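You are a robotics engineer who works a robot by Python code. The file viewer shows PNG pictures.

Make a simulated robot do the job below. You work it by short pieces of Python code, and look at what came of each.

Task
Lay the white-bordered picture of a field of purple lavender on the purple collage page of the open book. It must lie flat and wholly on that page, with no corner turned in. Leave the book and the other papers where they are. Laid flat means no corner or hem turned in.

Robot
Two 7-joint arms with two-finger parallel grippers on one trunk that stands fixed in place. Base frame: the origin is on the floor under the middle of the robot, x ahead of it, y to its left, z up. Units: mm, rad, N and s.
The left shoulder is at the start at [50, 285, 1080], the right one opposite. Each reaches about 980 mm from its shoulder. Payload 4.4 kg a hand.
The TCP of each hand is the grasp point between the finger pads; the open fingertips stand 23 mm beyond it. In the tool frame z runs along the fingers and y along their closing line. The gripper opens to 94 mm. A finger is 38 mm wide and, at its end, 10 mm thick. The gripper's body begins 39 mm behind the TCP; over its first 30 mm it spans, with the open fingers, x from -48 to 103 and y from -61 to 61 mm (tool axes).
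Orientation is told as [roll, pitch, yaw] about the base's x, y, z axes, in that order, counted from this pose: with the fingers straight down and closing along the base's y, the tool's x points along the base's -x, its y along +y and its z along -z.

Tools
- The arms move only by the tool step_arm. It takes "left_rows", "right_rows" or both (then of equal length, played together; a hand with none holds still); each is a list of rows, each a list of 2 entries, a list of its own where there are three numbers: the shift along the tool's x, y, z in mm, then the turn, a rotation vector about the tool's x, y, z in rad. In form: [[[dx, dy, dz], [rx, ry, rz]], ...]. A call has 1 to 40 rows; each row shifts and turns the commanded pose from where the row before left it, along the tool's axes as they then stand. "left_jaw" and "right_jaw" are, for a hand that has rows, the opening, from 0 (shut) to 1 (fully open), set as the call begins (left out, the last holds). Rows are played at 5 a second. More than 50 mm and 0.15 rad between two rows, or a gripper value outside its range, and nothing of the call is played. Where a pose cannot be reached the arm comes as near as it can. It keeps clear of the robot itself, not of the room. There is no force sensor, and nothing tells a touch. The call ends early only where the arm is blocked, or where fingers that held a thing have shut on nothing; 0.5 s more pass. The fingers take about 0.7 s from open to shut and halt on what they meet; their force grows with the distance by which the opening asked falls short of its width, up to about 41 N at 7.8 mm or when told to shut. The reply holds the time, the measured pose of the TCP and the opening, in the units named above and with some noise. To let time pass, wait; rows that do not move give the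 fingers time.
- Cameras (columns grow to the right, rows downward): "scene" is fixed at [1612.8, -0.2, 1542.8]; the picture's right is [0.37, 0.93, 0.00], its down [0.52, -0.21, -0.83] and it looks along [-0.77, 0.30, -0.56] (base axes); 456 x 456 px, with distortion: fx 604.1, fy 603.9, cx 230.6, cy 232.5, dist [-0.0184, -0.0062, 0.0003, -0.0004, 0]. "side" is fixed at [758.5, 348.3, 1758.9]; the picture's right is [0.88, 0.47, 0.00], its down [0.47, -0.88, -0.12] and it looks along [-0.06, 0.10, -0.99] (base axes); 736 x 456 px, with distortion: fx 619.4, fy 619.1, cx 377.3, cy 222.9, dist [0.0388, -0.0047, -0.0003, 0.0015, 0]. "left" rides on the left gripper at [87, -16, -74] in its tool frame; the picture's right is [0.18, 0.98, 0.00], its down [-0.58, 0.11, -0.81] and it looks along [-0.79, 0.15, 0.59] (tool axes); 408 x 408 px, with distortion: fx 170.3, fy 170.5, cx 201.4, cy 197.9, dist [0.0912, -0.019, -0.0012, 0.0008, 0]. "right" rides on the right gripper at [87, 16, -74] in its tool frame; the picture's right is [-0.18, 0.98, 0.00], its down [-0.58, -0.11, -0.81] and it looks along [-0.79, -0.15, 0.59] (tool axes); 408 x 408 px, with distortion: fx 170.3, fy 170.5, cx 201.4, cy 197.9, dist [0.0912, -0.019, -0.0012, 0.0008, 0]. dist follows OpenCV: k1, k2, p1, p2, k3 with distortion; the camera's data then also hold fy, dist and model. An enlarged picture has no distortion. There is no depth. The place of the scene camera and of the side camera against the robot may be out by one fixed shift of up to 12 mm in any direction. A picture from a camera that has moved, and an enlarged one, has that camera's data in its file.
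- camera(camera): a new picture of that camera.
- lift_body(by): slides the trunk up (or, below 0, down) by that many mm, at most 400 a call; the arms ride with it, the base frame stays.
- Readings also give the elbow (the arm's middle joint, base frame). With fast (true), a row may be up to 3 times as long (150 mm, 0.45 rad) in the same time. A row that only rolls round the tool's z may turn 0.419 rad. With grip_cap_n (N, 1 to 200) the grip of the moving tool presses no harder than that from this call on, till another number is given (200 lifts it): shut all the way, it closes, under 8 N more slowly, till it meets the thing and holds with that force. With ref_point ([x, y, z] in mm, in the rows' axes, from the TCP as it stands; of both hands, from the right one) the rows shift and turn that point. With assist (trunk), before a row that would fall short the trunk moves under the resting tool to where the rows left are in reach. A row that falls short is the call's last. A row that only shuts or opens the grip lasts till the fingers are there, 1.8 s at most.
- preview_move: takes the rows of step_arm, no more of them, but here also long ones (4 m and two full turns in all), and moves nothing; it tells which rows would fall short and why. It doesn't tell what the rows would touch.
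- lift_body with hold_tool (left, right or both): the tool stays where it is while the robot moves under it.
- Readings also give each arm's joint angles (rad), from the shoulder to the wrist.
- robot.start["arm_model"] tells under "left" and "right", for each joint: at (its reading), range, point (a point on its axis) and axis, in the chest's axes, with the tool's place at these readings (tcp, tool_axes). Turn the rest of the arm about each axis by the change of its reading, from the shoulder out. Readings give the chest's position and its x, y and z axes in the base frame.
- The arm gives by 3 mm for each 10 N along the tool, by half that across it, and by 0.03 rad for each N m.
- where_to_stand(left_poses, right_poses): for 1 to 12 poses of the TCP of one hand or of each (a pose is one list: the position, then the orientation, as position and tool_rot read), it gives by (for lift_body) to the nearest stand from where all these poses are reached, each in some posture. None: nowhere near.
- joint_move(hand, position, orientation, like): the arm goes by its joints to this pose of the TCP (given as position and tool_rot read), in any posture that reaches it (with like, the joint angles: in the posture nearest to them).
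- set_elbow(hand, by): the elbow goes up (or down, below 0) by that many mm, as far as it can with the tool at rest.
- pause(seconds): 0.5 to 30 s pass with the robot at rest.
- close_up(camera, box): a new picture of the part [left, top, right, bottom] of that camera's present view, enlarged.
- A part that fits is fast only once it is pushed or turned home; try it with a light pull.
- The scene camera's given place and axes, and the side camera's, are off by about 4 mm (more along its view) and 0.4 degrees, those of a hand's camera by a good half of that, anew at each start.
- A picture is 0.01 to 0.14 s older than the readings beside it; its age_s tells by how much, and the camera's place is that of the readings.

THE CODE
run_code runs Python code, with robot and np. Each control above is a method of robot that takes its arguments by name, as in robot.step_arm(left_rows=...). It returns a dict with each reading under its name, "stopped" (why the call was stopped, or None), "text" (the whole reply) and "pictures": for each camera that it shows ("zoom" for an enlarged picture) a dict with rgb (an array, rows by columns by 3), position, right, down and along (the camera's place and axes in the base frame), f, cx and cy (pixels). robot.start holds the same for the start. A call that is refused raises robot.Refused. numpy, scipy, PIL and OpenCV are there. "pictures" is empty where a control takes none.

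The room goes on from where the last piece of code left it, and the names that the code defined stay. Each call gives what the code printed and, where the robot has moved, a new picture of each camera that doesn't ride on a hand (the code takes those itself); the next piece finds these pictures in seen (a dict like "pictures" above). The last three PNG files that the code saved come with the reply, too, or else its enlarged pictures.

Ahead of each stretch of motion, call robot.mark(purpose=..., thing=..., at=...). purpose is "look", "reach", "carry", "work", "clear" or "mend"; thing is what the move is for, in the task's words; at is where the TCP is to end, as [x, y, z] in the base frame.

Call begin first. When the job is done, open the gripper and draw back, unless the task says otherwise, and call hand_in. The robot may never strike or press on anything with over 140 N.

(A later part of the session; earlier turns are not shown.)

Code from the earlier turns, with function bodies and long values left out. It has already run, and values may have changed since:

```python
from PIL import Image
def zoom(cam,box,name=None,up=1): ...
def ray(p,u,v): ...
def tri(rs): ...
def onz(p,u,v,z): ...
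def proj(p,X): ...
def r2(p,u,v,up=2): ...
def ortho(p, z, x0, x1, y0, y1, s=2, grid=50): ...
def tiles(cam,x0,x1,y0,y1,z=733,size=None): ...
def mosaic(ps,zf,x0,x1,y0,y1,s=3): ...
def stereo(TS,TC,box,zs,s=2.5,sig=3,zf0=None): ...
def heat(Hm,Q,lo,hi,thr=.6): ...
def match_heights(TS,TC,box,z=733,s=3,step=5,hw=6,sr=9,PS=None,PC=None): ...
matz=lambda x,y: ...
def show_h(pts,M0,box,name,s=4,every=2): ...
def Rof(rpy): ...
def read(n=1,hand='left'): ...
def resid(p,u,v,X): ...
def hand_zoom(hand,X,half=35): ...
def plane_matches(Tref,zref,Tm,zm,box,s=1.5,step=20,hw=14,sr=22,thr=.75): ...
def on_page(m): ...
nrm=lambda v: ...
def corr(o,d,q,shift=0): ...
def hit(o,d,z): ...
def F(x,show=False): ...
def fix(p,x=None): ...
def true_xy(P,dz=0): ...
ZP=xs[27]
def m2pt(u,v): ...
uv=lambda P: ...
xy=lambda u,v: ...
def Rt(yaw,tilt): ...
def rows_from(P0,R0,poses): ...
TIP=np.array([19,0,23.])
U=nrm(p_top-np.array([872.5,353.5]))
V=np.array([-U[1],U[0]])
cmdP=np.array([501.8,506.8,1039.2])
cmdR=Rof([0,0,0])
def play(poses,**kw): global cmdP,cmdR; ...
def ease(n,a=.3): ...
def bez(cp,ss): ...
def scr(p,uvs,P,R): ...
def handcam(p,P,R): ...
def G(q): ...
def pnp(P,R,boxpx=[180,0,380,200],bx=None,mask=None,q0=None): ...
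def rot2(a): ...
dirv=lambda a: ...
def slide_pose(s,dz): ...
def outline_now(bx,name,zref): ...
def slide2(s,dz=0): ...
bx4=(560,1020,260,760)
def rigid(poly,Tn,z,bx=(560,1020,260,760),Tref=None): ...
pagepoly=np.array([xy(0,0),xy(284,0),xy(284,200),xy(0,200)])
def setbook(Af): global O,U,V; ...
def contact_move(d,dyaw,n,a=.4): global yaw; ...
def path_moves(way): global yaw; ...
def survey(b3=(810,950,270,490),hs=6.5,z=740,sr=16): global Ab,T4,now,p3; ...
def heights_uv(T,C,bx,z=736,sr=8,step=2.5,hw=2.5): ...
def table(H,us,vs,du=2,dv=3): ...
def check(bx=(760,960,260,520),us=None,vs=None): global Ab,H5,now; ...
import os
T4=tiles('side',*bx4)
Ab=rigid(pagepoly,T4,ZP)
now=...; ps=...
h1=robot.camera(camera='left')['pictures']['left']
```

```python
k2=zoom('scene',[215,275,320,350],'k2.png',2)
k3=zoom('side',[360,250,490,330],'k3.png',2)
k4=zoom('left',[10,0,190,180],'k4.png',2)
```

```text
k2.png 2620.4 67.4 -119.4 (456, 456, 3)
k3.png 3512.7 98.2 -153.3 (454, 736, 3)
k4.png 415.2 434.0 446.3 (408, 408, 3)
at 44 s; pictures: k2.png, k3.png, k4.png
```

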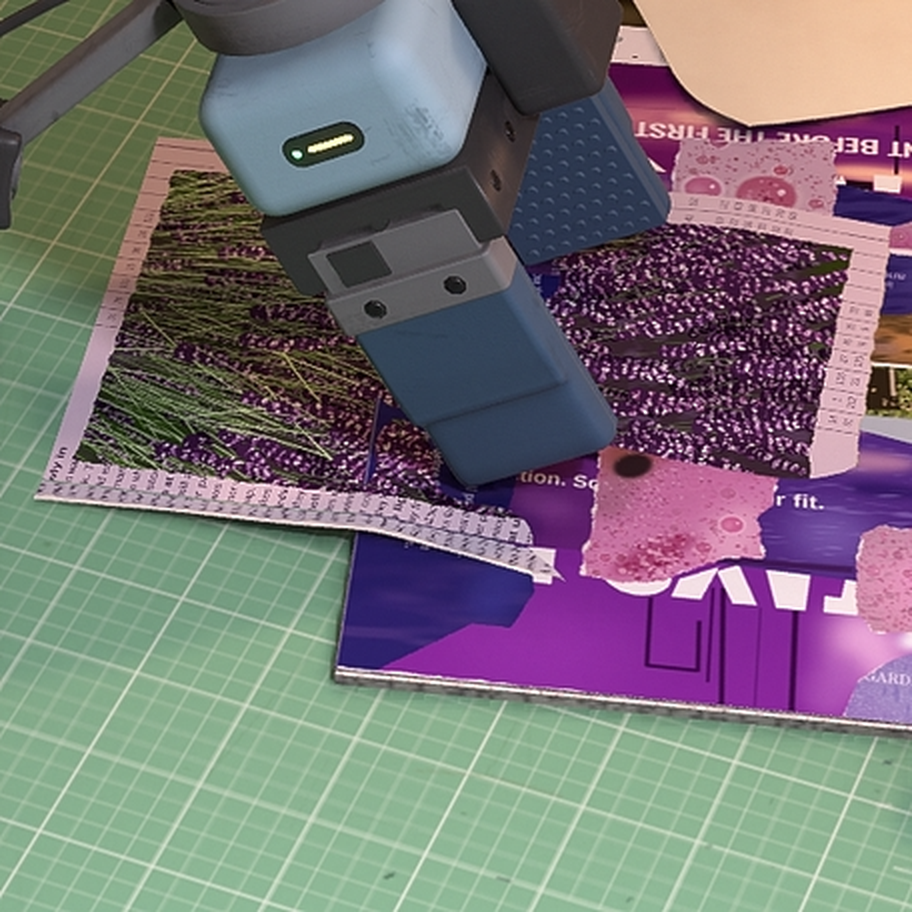

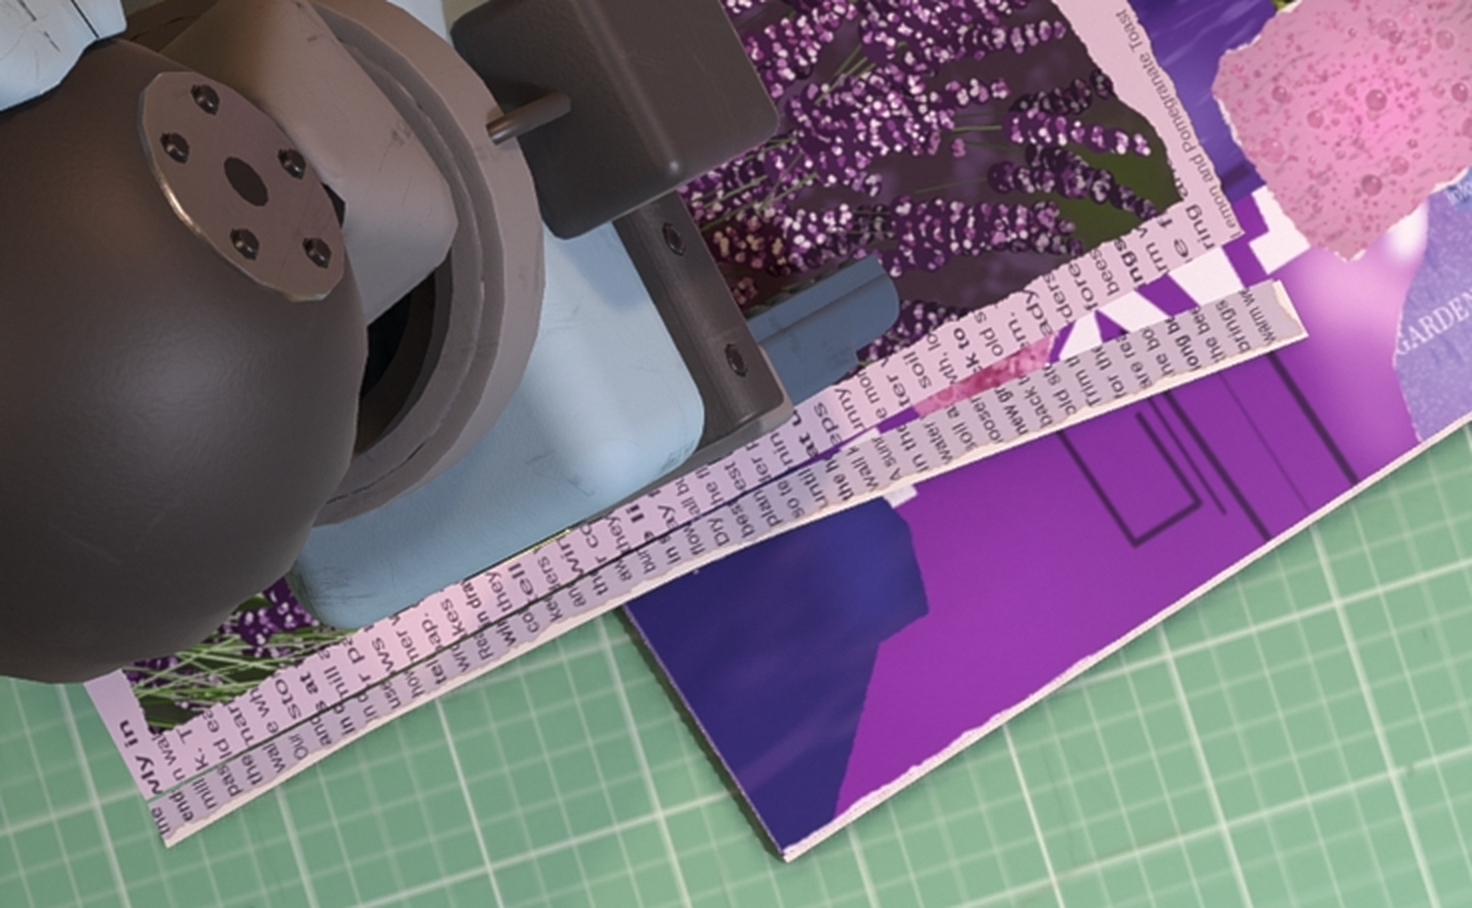

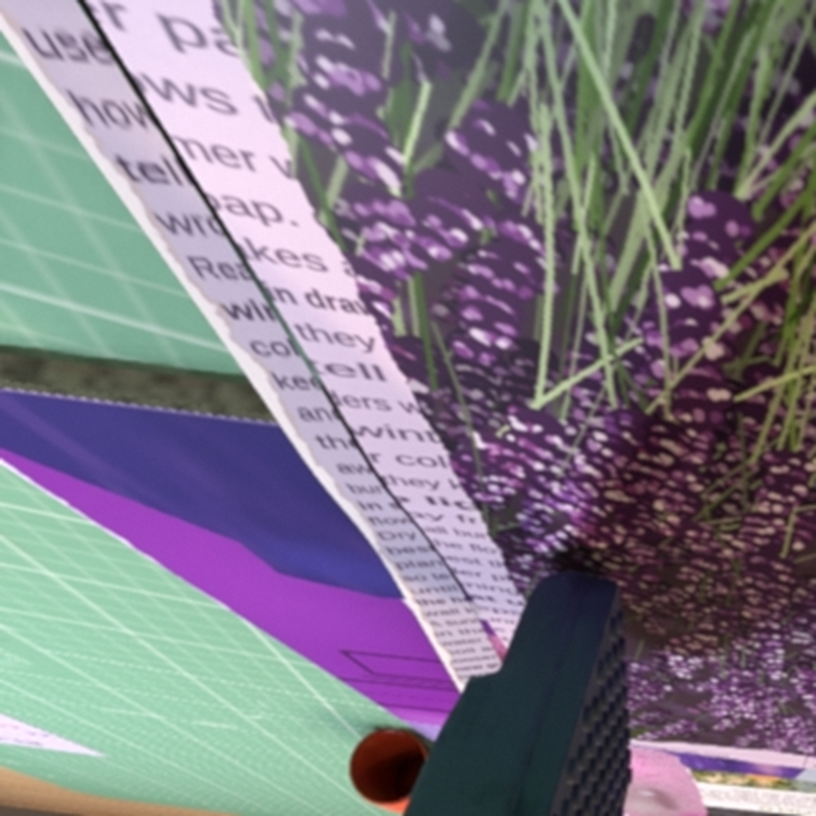

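```python
ims=[robot.close_up(camera='scene',box=[215,255,330,370])['pictures']['zoom']['rgb'] for _ in range(4)]
Image.fromarray(np.vstack([np.hstack(ims[:2]),np.hstack(ims[2:])])).resize((1368,1368),Image.LANCZOS).save('ser.png')
```

```text
at 49 s; pictures: ser.png
```

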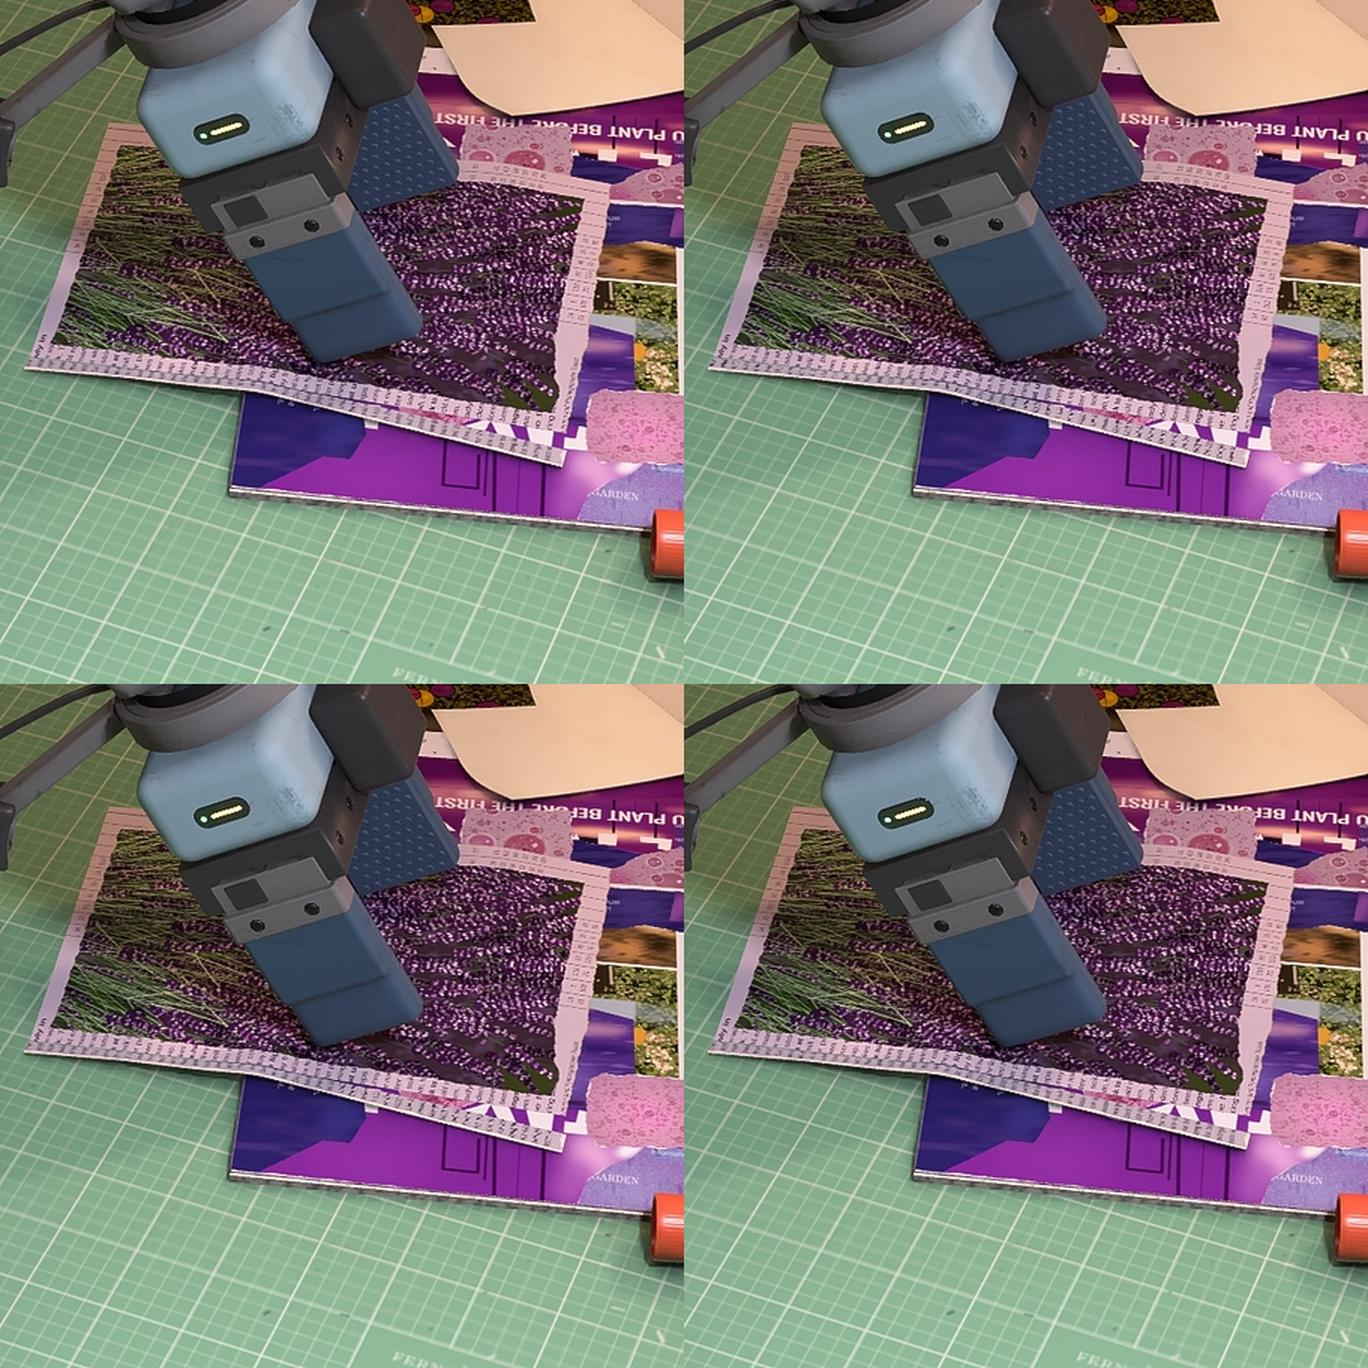

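```python
ts=[robot.close_up(camera='side',box=[355,215,535,330])['pictures']['zoom']]
tc=[robot.close_up(camera='scene',box=[215,255,330,370])['pictures']['zoom']]
bx=(720,960,280,560)
H5=heights_uv(ts,tc,bx,hw=3)
table(H5,list(range(-72,136,8)),list(range(6,70,4))+list(range(70,190,12)),du=3,dv=2)
Image.fromarray(tc[0]['rgb']).resize((912,912),Image.LANCZOS).save('k2.png')
Image.fromarray(ts[0]['rgb']).resize((1472,908),Image.LANCZOS).save('k3.png')
```

```text
v\u   -72  -64  -56  -48  -40  -32  -24  -16   -8    0    8   16   24   32   40   48   56   64   72   80   88   96  104  112  120  128
   6    .    .    .    .    .    .    .    .  0.0  3.7  3.7  3.7  3.6  3.7    .    .  2.6  3.2  3.7  3.7  3.2  3.7  3.3  3.8  3.8    .
  10    .    .    .    .    .    .    .  0.0 -0.0  4.9  3.6  3.6  3.6    .    .    .    .  3.7  3.8  3.7  3.8  4.2  3.7  3.8  3.8  3.9
  14    .    .    .    .    .    . -0.1 -0.0 -0.0  3.6  3.7  3.7  3.6  3.6    .    .    .  3.8  3.8  3.3  3.8  4.7  5.7  3.8  3.8  3.8
  18    .    .    .    .    . -0.1 -0.0  0.0  0.0    .  3.7  3.7  3.7  3.7  4.0    .    .  5.6  3.5  3.3  3.8  3.8    .  3.8  3.8  3.8
  22    .    .    .    .    .  0.0  0.0  0.0  0.0  2.4  3.7    .  3.7  3.8  4.0    .    .  2.4  1.8  3.3  3.8  3.8  4.0  3.7  3.8  3.8
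  26    .    .    .  0.1  0.0  0.0  0.0  0.0  0.0    .  3.7  3.6    .  3.6  3.8    .  4.4  4.2  3.9  3.8  3.9  3.9  3.9  3.8  3.8  3.8
  30    .    .    .    . -0.0  0.0  0.0  0.0  0.1    .  3.4    .    . 12.1  3.8  3.7  3.8  3.8  3.8  3.9  3.8  3.8  3.8  3.8  3.8  3.8
  34    .    .    . -0.0 -0.0 -0.1  0.0  0.0  0.1  8.9    .    .  3.7  3.6  3.8  3.8  3.8  3.8  3.8  3.9  3.8  3.8  3.9  3.9  3.8  3.8
  38    .    . -0.0 -0.0 -0.0 -0.2  0.0  0.0  0.0    .  3.7  3.6  3.7  3.5  3.8  3.8  3.8  3.8  3.8  3.9  4.5  4.2  3.9  3.9  3.8  3.8
  42    . -0.0  0.0 -0.0 -0.0 -0.1 -0.0 -0.0  0.1  4.9  3.8  3.8  4.3  5.2  3.9  3.9  3.8  3.8  3.9  4.2  4.6  4.5  4.4  3.8  3.8  3.9
  46  0.0 -0.0  0.0 -0.0 -0.0 -0.0 -0.0  1.6  3.3  4.0  4.3  4.7  4.9  5.1  4.4  4.7    .  5.4  5.0  5.4  5.3  5.5  5.4  3.9  3.9  3.9
  50 -0.0    . -0.2    .    .  2.4  2.7  3.2  3.3  4.0  4.3  7.0    .  4.9  8.3    .    .    .  8.6    .  5.3    .  5.8  3.9  3.9  3.9
  54  0.3  0.6    .    .    .  2.5  2.9  3.2    .  6.4    .    .    .    .    .    .    .    .    .  8.9  8.9  8.9  9.0  3.7  3.8  3.9
  58  0.4    .    .    .    .    .    .    .    .    .    .    .    .    .    .  8.7    .    .    .    .    .    .    .  3.9  3.9  3.9
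  62  3.3    .    .  1.5  1.9    .    .    .    .    .    .    .    .    .    .    .    .  4.3  4.3    .  4.3  4.4  4.7  3.9  3.9  3.8
  66    .  1.3  1.2  1.6  2.0    .    .    .    .    .    .    .    .    .    .    .  4.2  4.2  4.3  4.3  4.3  4.3  4.6  3.9  3.9  3.9
  70  0.5  0.7  1.0  1.6  1.9    .    .    .    .    .    .    .    .    .    .  4.1  4.1  4.2  4.2  4.3  4.3  4.3  4.3  3.9  3.8  3.9
  82    .    .    .    .    .    .    .    .    .    .    .    .    .    .    .    .  4.0  4.0  4.0  4.1  4.1  4.1  4.0  4.0  3.9  3.9
  94    .    .    .    .    .    .    .    .    .    .    .    .    .    .    .    .  4.0  4.0  4.0  4.1  4.1  4.1  4.2  3.9  3.8  3.9
 106    .    .    .    .    .    .    .    .    .    .    .    .    .    .    .    .    .  4.0  4.2  4.6  4.7  4.8  4.8  4.0  3.9  3.9
 118    .    .    .    .    .    .    .    .    .  7.1    .    .    .    .    .    .    .  4.2  4.9  5.5  5.6  5.6  5.7  3.8  3.9  3.9
 130    .    .    .    .    .    .    .    .    .    .    .    .    .    .    .  4.0  4.1  4.4  5.1  5.6  5.5  5.2  5.0  5.0  3.9    .
 142    .    .    .    .    .    .    .    .    .    .    .  1.0    .    .    .    .    .  4.6  5.2  5.6  5.3  5.0  4.9    .    .    .
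 154    .    .    .    .    .    .    .    .    .    .    .    .    .    .    .    .  4.2  4.6  5.2  5.5  5.5    .    .    .    .    .
 166    .    .    .    .    .    .    .    .    .    .    .    .    .    .    .    .    .    .    .    .    .    .    .    .    .    .
 178    .    .    .    .    .    .    .    .    .    .    .    .    .    .    .    .    .    .    .    .    .    .    .    .    .    .
at 54 s; pictures: k2.png, k3.png
```

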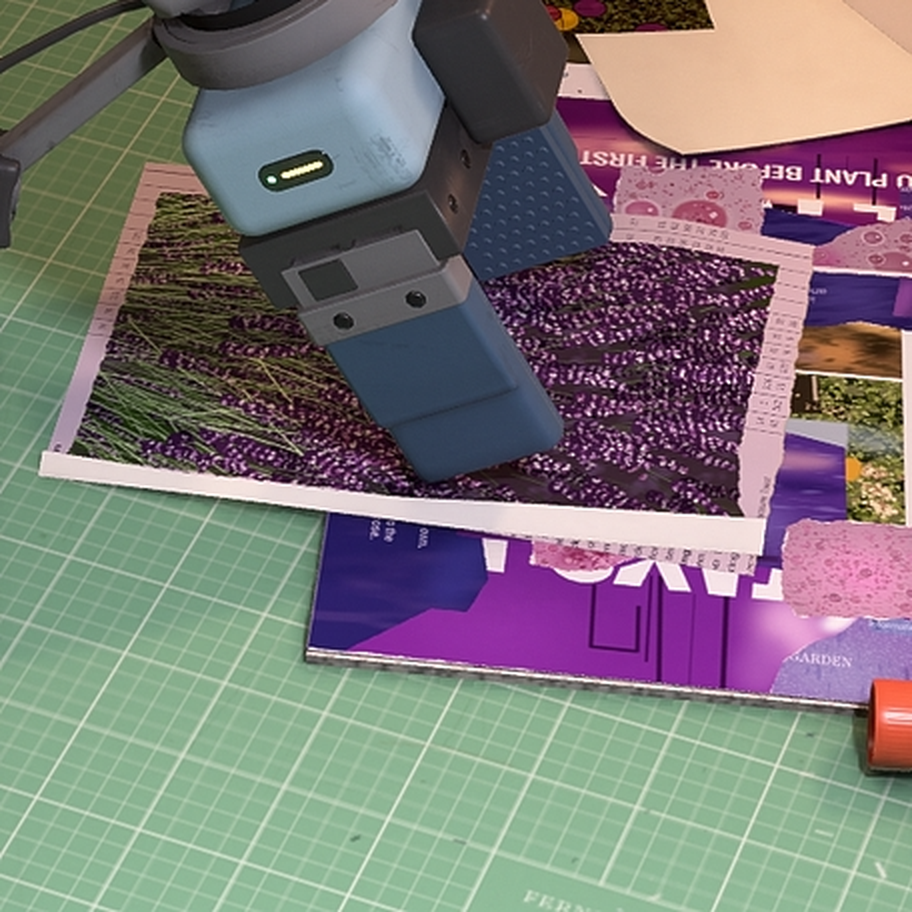

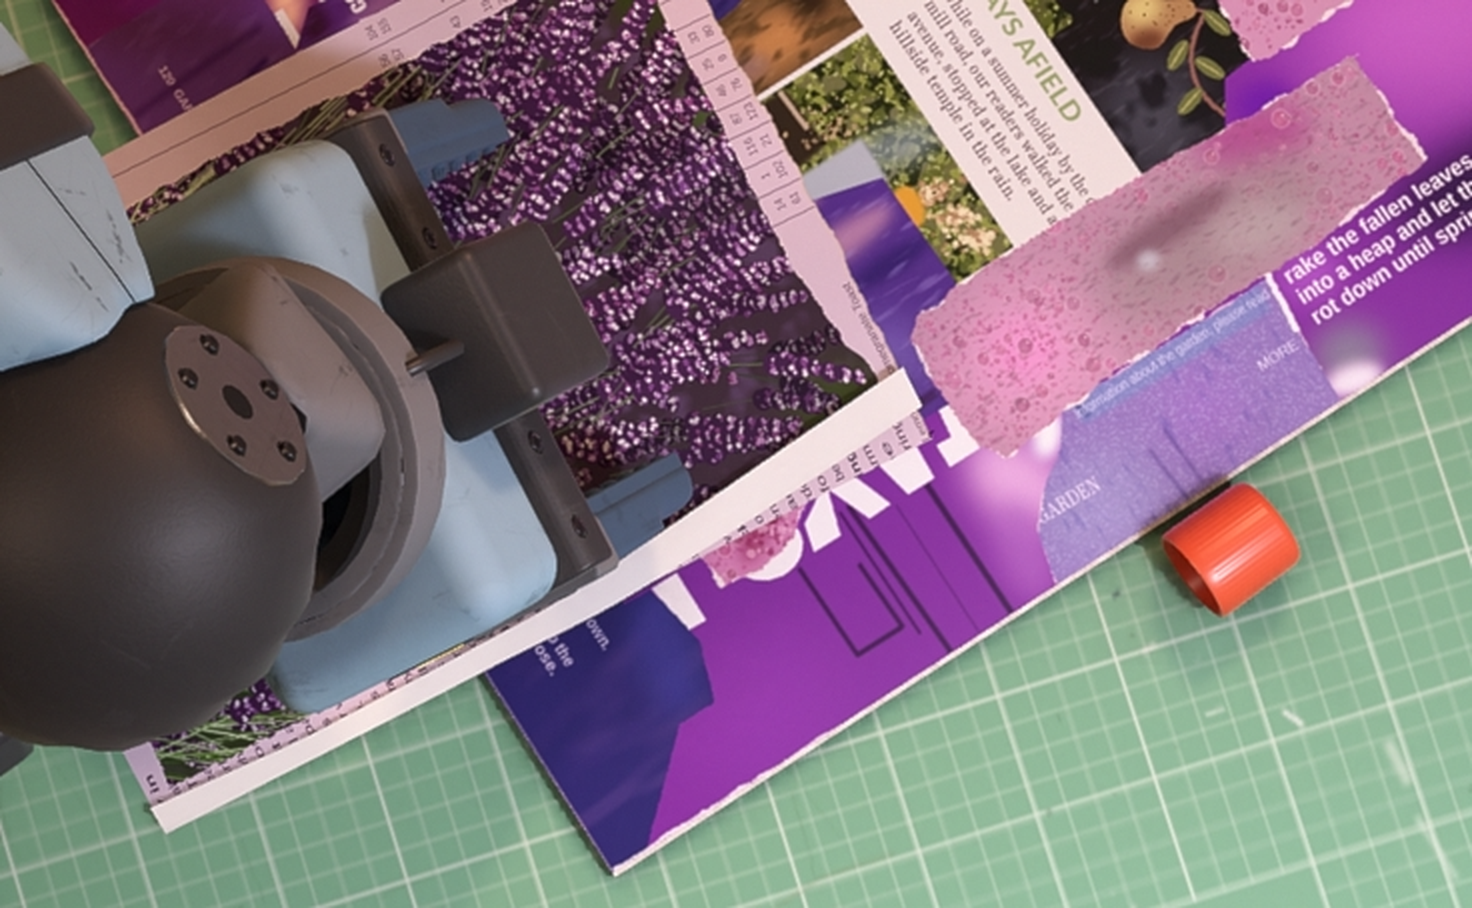

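```python
def strip_white(du=0,dv=0):
    p=fix(robot.close_up(camera='scene',box=[215,255,400,370])['pictures']['zoom'])
    q=proj(p,[np.r_[xy(u+du,53+dv),ZP+2] for u in (78,84,90,96)]).round().astype(int)
    c=np.array([p['rgb'][v,u] for u,v in q]).astype(float)
    return np.median(c[:,1]),p
for i in range(8):
    g_,p_=strip_white();print(g_)
    if g_<150: break
ps=path_moves([(0,0,z_,0) for z_ in (3,8,10)])
robot.mark(purpose='mend',thing='white-bordered picture of purple lavender',at=ps[-1][0].tolist())
r=play(ps)
ims=[robot.close_up(camera='scene',box=[215,255,330,370])['pictures']['zoom']['rgb'] for _ in range(3)]
Image.fromarray(np.vstack([np.hstack([p_['rgb'],ims[0]]),np.hstack(ims[1:])])).resize((1368,1368),Image.LANCZOS).save('ser.png')
```

```text
219.5
223.5
218.0
223.5
56.5
t: 61.4
left_position: [787.3, 425.9, 794.1]
left_tool_rot: [-0.002, -0.527, 0.961]
left_width: 69.8
left_joint angles: [1.073, 0.6, -1.012, 1.159, 0.579, -1.529, 1.384]
left_elbow: [371.3, 507.0, 920.0]
right_position: [584.7, 81.5, 1002.3]
right_tool_rot: [0.001, -0.001, 0.001]
right_width: 94.3
right_joint angles: [1.641, 0.077, -1.454, 1.396, -1.524, 1.703, -1.813]
right_elbow: [470.3, -296.6, 1115.9]
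left joints allow a turn about the tool's z of: [4.538, -2.443]
trunk travel left (down, up): [-160.0, 404.0]
chest position: [1.2, -0.2, 1078.8]
chest axes: [[1.0, 0.0, -0.0001], [0.0, 1.0, 0.0], [0.0001, 0.0, 1.0]]
stopped None cmd [786.88 425.63 793.7 ] err [0.42 0.27 0.4 ]
at 61 s; pictures: scene, side, ser.png
```

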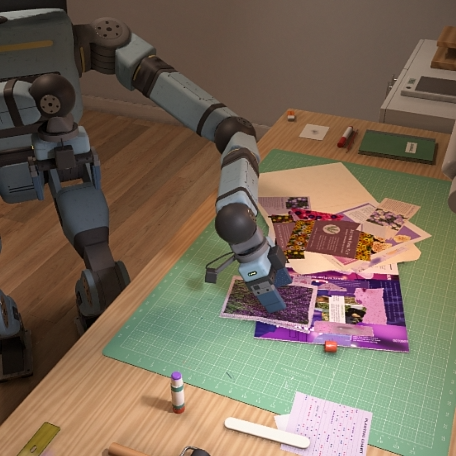

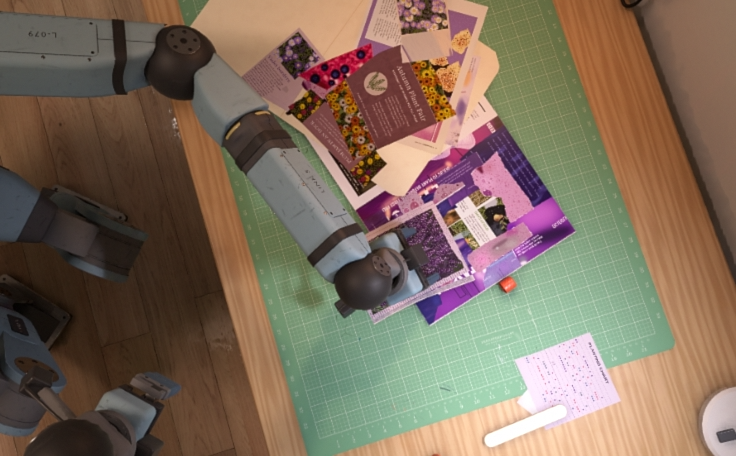

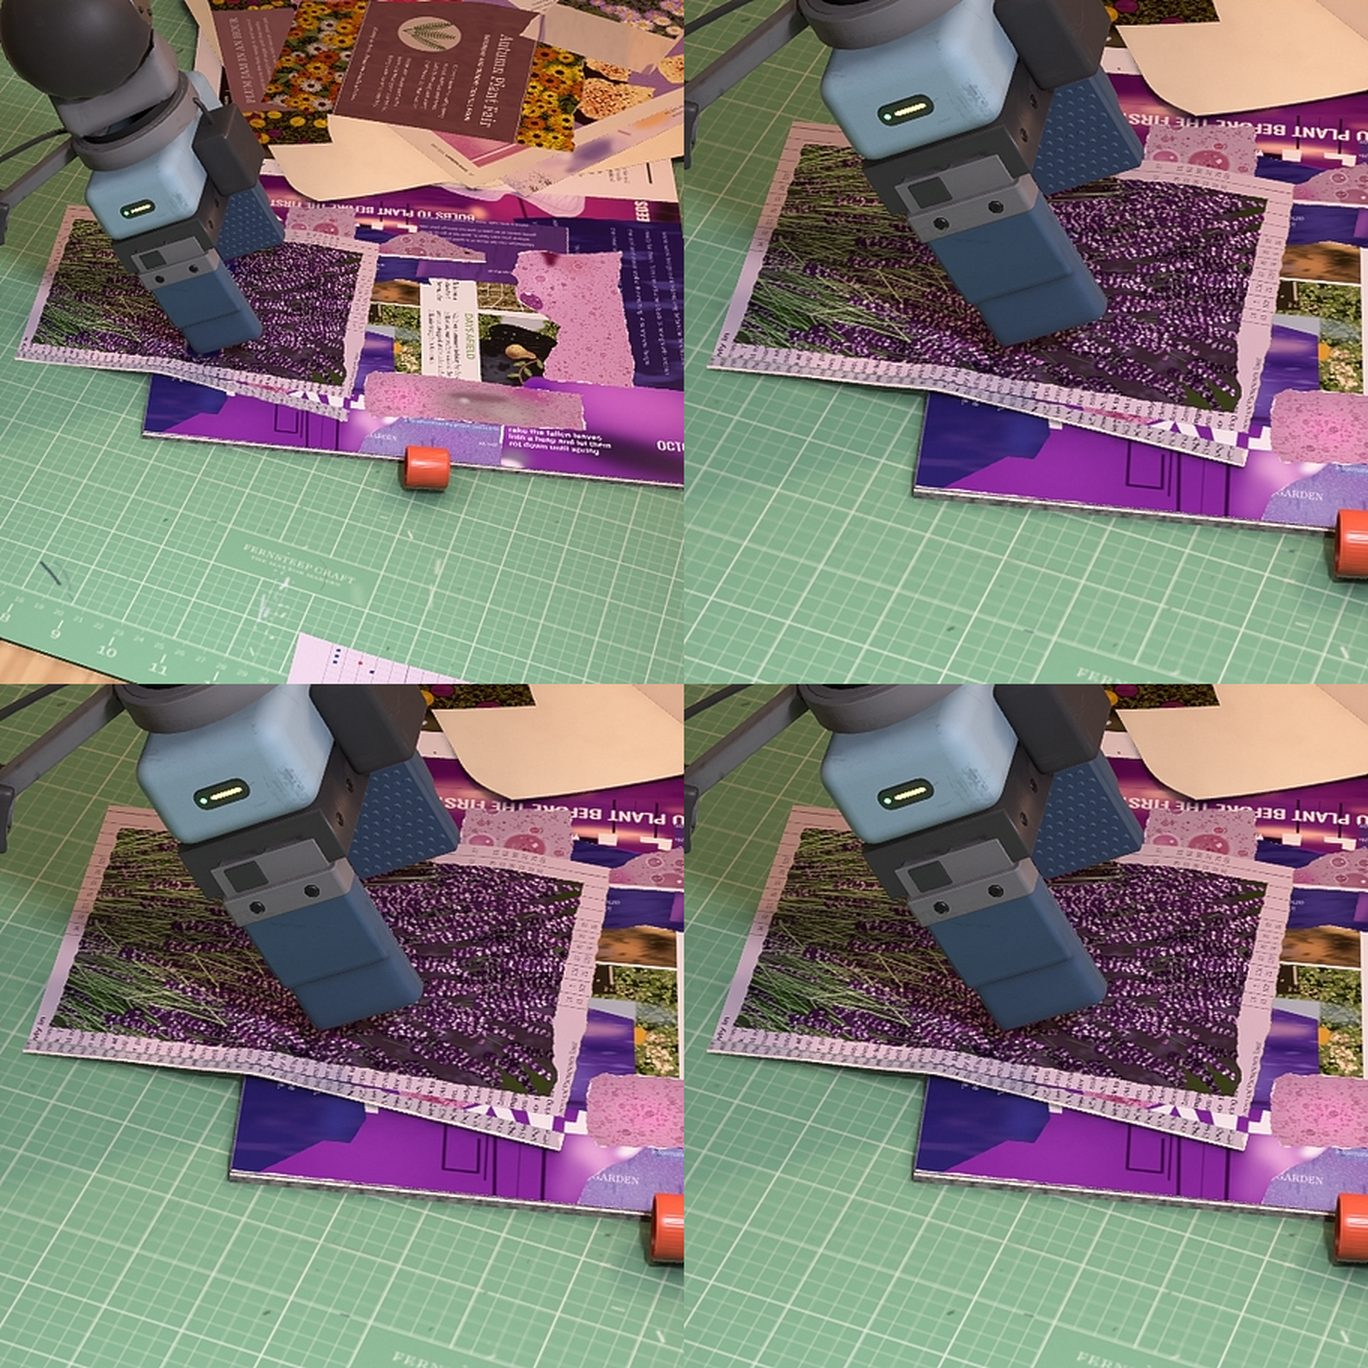

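```python
T4=tiles('side',*bx4);Ab=rigid(pagepoly,T4,ZP);setbook(Ab)
now=outline_now((660,980,240,660),'n.png',ZP);os.remove('n.png')
cur=uv((cmdP+cmdR@TIP)[:2]+[.7,-.5]);tgt=uv(now)[0]+[-21,-18];dd=tgt-cur;print(cur,tgt)
ss=ease(9,.35)
hop=bez([[0,0,0],[dd[0]*.3,dd[1]*.3,8],[dd[0],dd[1],12],[dd[0],dd[1],-9.8]],ss);print(hop)
ps=path_moves([(a_,b_,c_,-18*min(1,s/.9)) for (a_,b_,c_),s in zip(hop,ss)])
robot.mark(purpose='reach',thing='white-bordered picture of purple lavender',at=ps[-1][0].tolist())
r=play(ps,left_jaw=0)
robot.mark(purpose='carry',thing='white-bordered picture of purple lavender',at=(cmdP+np.r_[118*U+8*V,0]).tolist())
ps=path_moves([(18*s,0,0,0) for s in ease(5,.35)])
r=play(ps)
k1=zoom('scene',[220,245,360,375],'k1.png',2)
k3=zoom('side',[350,200,560,330],'k3.png',2)
h1=robot.camera(camera='left')['pictures']['left']
Image.fromarray(h1['rgb'][:230]).resize((1224,690),Image.LANCZOS).save('h.png')
Ab=rigid(pagepoly,[k3],ZP)
```

```text
n 584 turn 0.97 shift [[1.5, 11.0], [-2.7, 13.4], [-4.3, 10.4], [-0.1, 8.1]]
n 1294 turn 7.758503492653117 scale 1.003275425328362
[[115.7, 168.9], [103.0, 39.5], [103.5, 31.8], [102.1, 22.9], [-74.7, 50.1], [-64.0, 185.2]]
[ 26.63 105.21] [ 94.71 150.91]
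[[ 2.61  1.75  0.95]
 [ 9.89  6.64  3.05]
 [20.19 13.55  5.05]
 [31.26 20.98  6.21]
 [42.37 28.44  6.24]
 [53.39 35.84  4.64]
 [63.09 42.36  0.26]
 [67.7  45.45 -6.59]
 [68.08 45.7  -9.8 ]]
t: 63.6
left_position: [780.9, 505.5, 785.9]
left_tool_rot: [0.0, -0.525, 0.649]
left_width: 0.0
left_joint angles: [1.035, 0.75, -0.995, 1.169, 0.709, -1.29, 1.011]
left_elbow: [328.7, 558.0, 929.0]
right_position: [584.3, 81.3, 1002.5]
right_tool_rot: [0.001, -0.001, 0.001]
right_width: 94.3
right_joint angles: [1.639, 0.077, -1.456, 1.396, -1.525, 1.702, -1.813]
right_elbow: [468.9, -297.6, 1111.4]
left joints allow a turn about the tool's z of: [4.189, -3.142]
trunk travel left (down, up): [-160.0, 404.0]
chest position: [0.1, 0.5, 1080.5]
chest axes: [[1.0, 0.0, 0.0004], [0.0, 1.0, 0.0003], [-0.0004, -0.0003, 1.0]]
stopped None cmd [781.81 506.32 783.9 ] err [-0.91 -0.82  2.  ]
t: 65.0
left_position: [790.7, 521.8, 785.4]
left_tool_rot: [-0.001, -0.522, 0.65]
left_width: 0.0
left_joint angles: [1.047, 0.74, -0.988, 1.11, 0.717, -1.265, 0.967]
left_elbow: [334.1, 555.5, 931.9]
right_position: [584.2, 81.2, 1002.6]
right_tool_rot: [0.001, -0.001, 0.001]
right_width: 94.3
right_joint angles: [1.639, 0.077, -1.456, 1.396, -1.525, 1.702, -1.813]
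right_elbow: [468.9, -297.6, 1111.4]
left joints allow a turn about the tool's z of: [4.189, -2.967]
trunk travel left (down, up): [-160.0, 404.0]
chest position: [-0.0, 0.5, 1080.4]
chest axes: [[1.0, 0.0, 0.0006], [0.0, 1.0, 0.0004], [-0.0006, -0.0004, 1.0]]
stopped None cmd [790.69 521.98 783.9 ] err [ 0.01 -0.18  1.5 ]
k1.png 1964.2 34.3 -24.6 (456, 456, 3)
k3.png 2164.6 97.8 80.1 (454, 736, 3)
n 220 turn 0.99 shift [[1.6, 11.1], [-2.7, 13.4], [-4.4, 10.4], [-0.1, 8.1]]
at 66 s; pictures: scene, side, k1.png, k3.png, h.png
```

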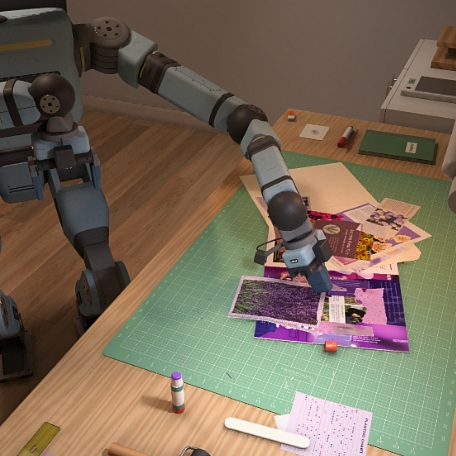

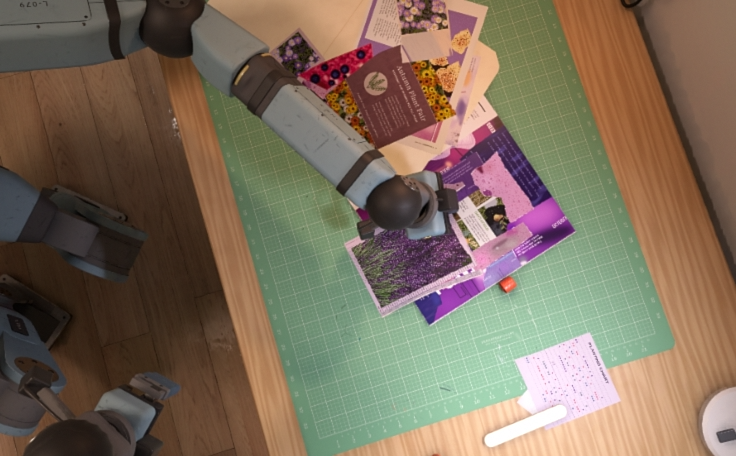

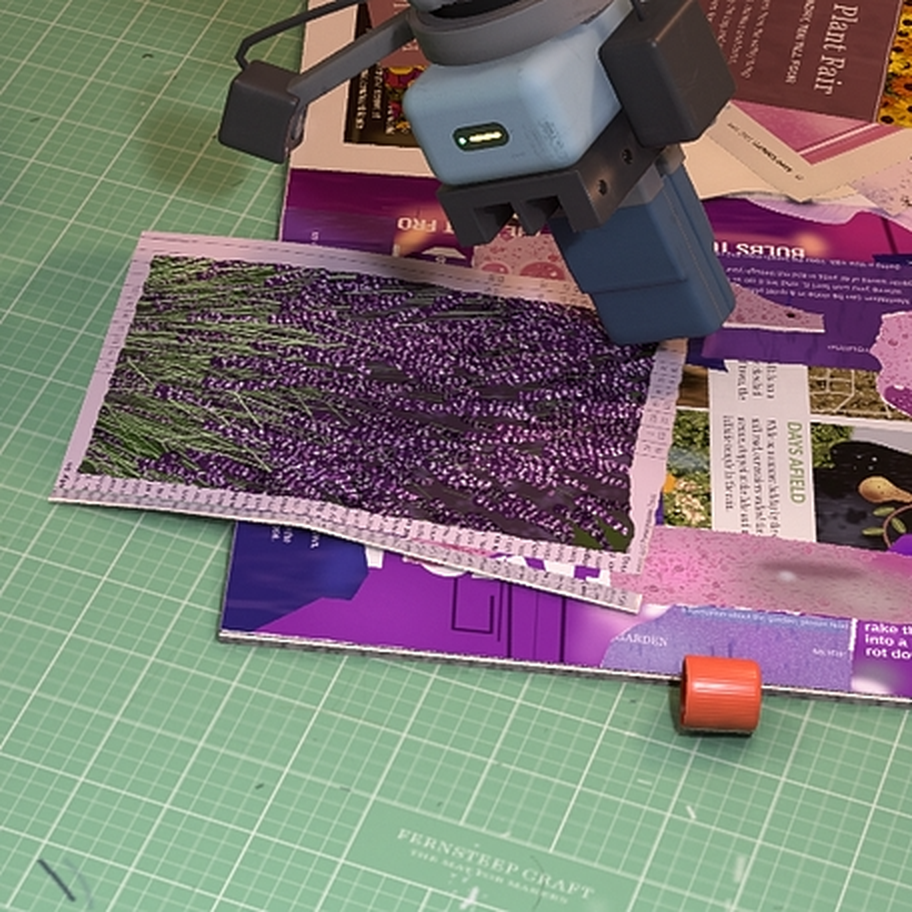

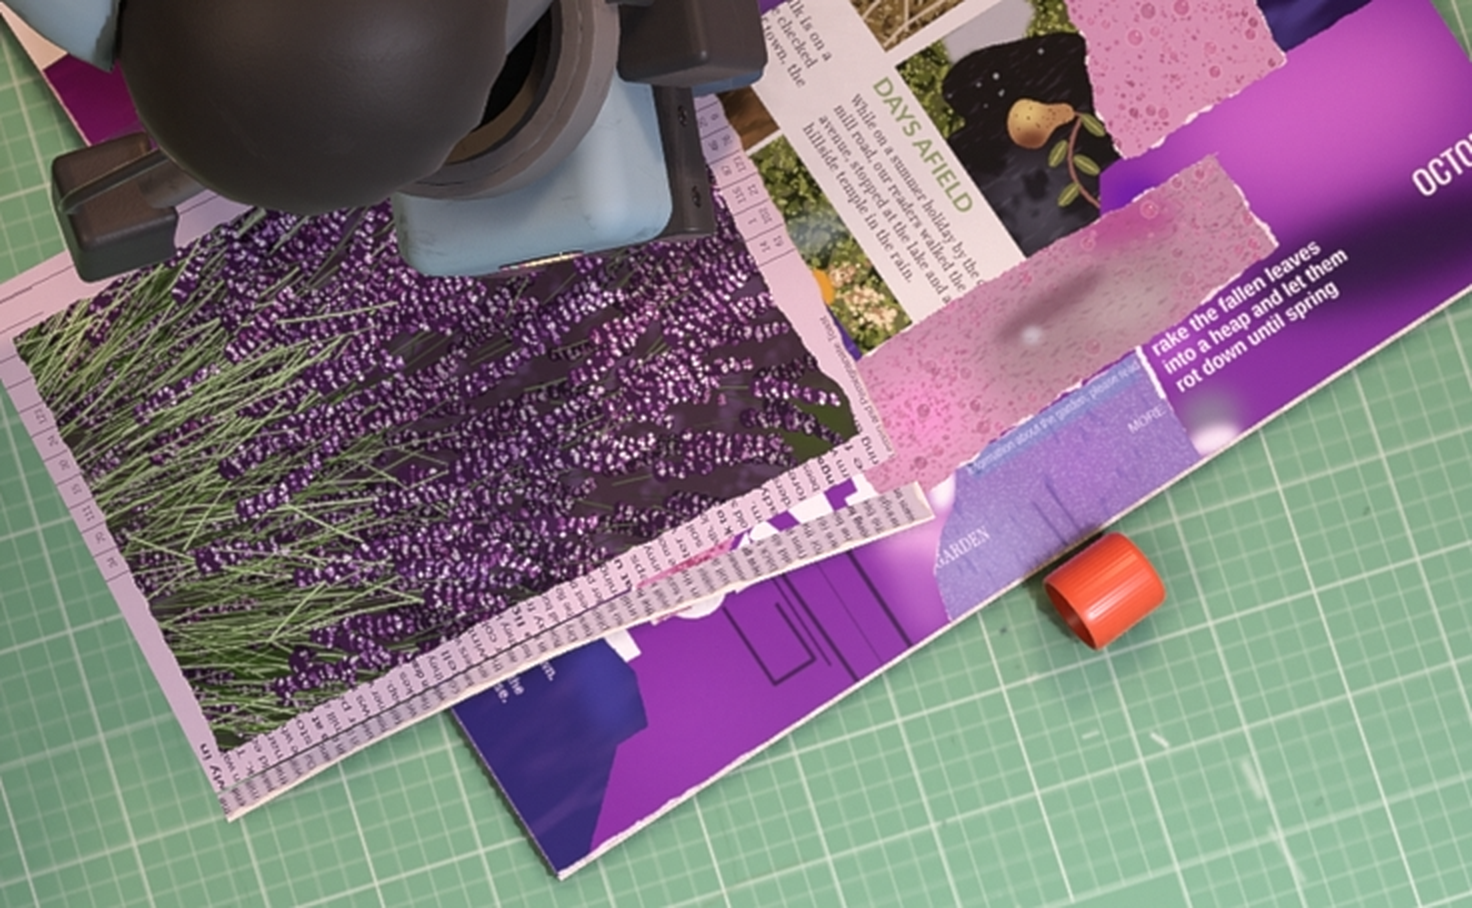

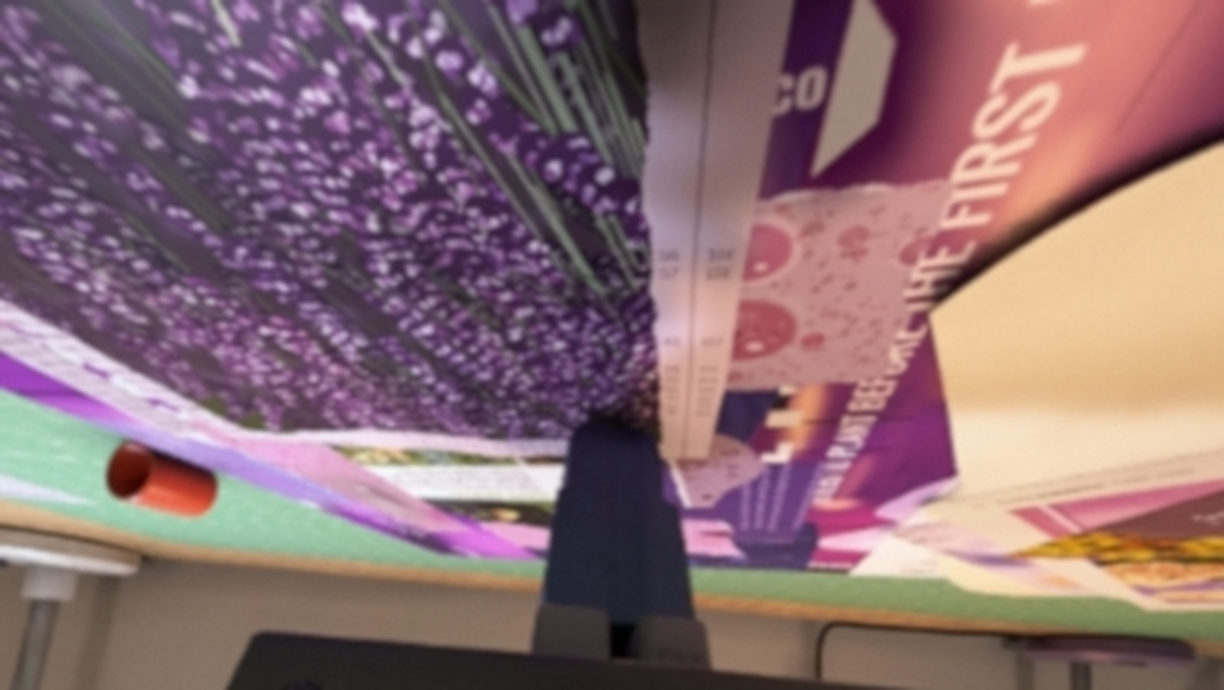

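```python
now=outline_now((660,980,240,660),'n.png',ZP);os.remove('n.png')
w_=uv(now);ang=np.degrees(np.arctan2(*(w_[0]-w_[5])[::-1]));print(ang)
Fc=uv((cmdP+cmdR@TIP)[:2]+[.7,-.5])
dd=np.array([232,178])+rot2(-ang)@(Fc-w_[0])-Fc;print(dd)
ps=path_moves([(dd[0]*s,dd[1]*s,0,-ang*s) for s in ease(14,.25)])
print(robot.preview_move(left_rows=rows_from(cmdP,cmdR,ps))['text'])
robot.mark(purpose='carry',thing='white-bordered picture of purple lavender',at=ps[-1][0].tolist())
r=play(ps)
k1=zoom('scene',[245,220,415,375],'k1.png',2)
k3=zoom('side',[340,150,590,330],'k3.png',2)
h1=robot.camera(camera='left')['pictures']['left']
Image.fromarray(h1['rgb'][:230]).resize((1224,690),Image.LANCZOS).save('h.png')
Ab=rigid(pagepoly,[k3],ZP)
```

```text
n 3341 turn 7.166797297700361 scale 0.9995385984285236
[[133.3, 168.6], [119.3, 39.9], [119.7, 32.2], [118.3, 23.3], [-57.6, 52.3], [-45.5, 186.7]]
-5.77607187256219
[100.56   7.36]
every row is in reach
t: 68.5
left_position: [832.6, 613.5, 785.4]
left_tool_rot: [0.002, -0.524, 0.741]
left_width: 0.0
left_joint angles: [1.161, 0.625, -0.949, 0.66, 0.723, -1.134, 0.771]
left_elbow: [374.9, 516.8, 954.0]
right_position: [584.2, 81.1, 1002.6]
right_tool_rot: [0.001, -0.001, 0.001]
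right_width: 94.3
right_joint angles: [1.639, 0.077, -1.456, 1.396, -1.525, 1.702, -1.813]
right_elbow: [468.9, -297.6, 1111.4]
left joints allow a turn about the tool's z of: [3.84, -2.269]
trunk travel left (down, up): [-160.0, 404.0]
chest position: [-0.1, 0.4, 1080.4]
chest axes: [[1.0, 0.0001, 0.0006], [-0.0001, 1.0, 0.0005], [-0.0006, -0.0005, 1.0]]
stopped None cmd [833.56 613.47 783.9 ] err [-0.96  0.03  1.5 ]
k1.png 1615.0 -38.6 53.5 (456, 456, 3)
k3.png 1563.8 148.1 184.0 (454, 736, 3)
n 198 turn 1.02 shift [[1.7, 11.8], [-2.7, 14.3], [-4.5, 11.2], [-0.0, 8.7]]
at 69 s; pictures: scene, side, k1.png, k3.png, h.png
```

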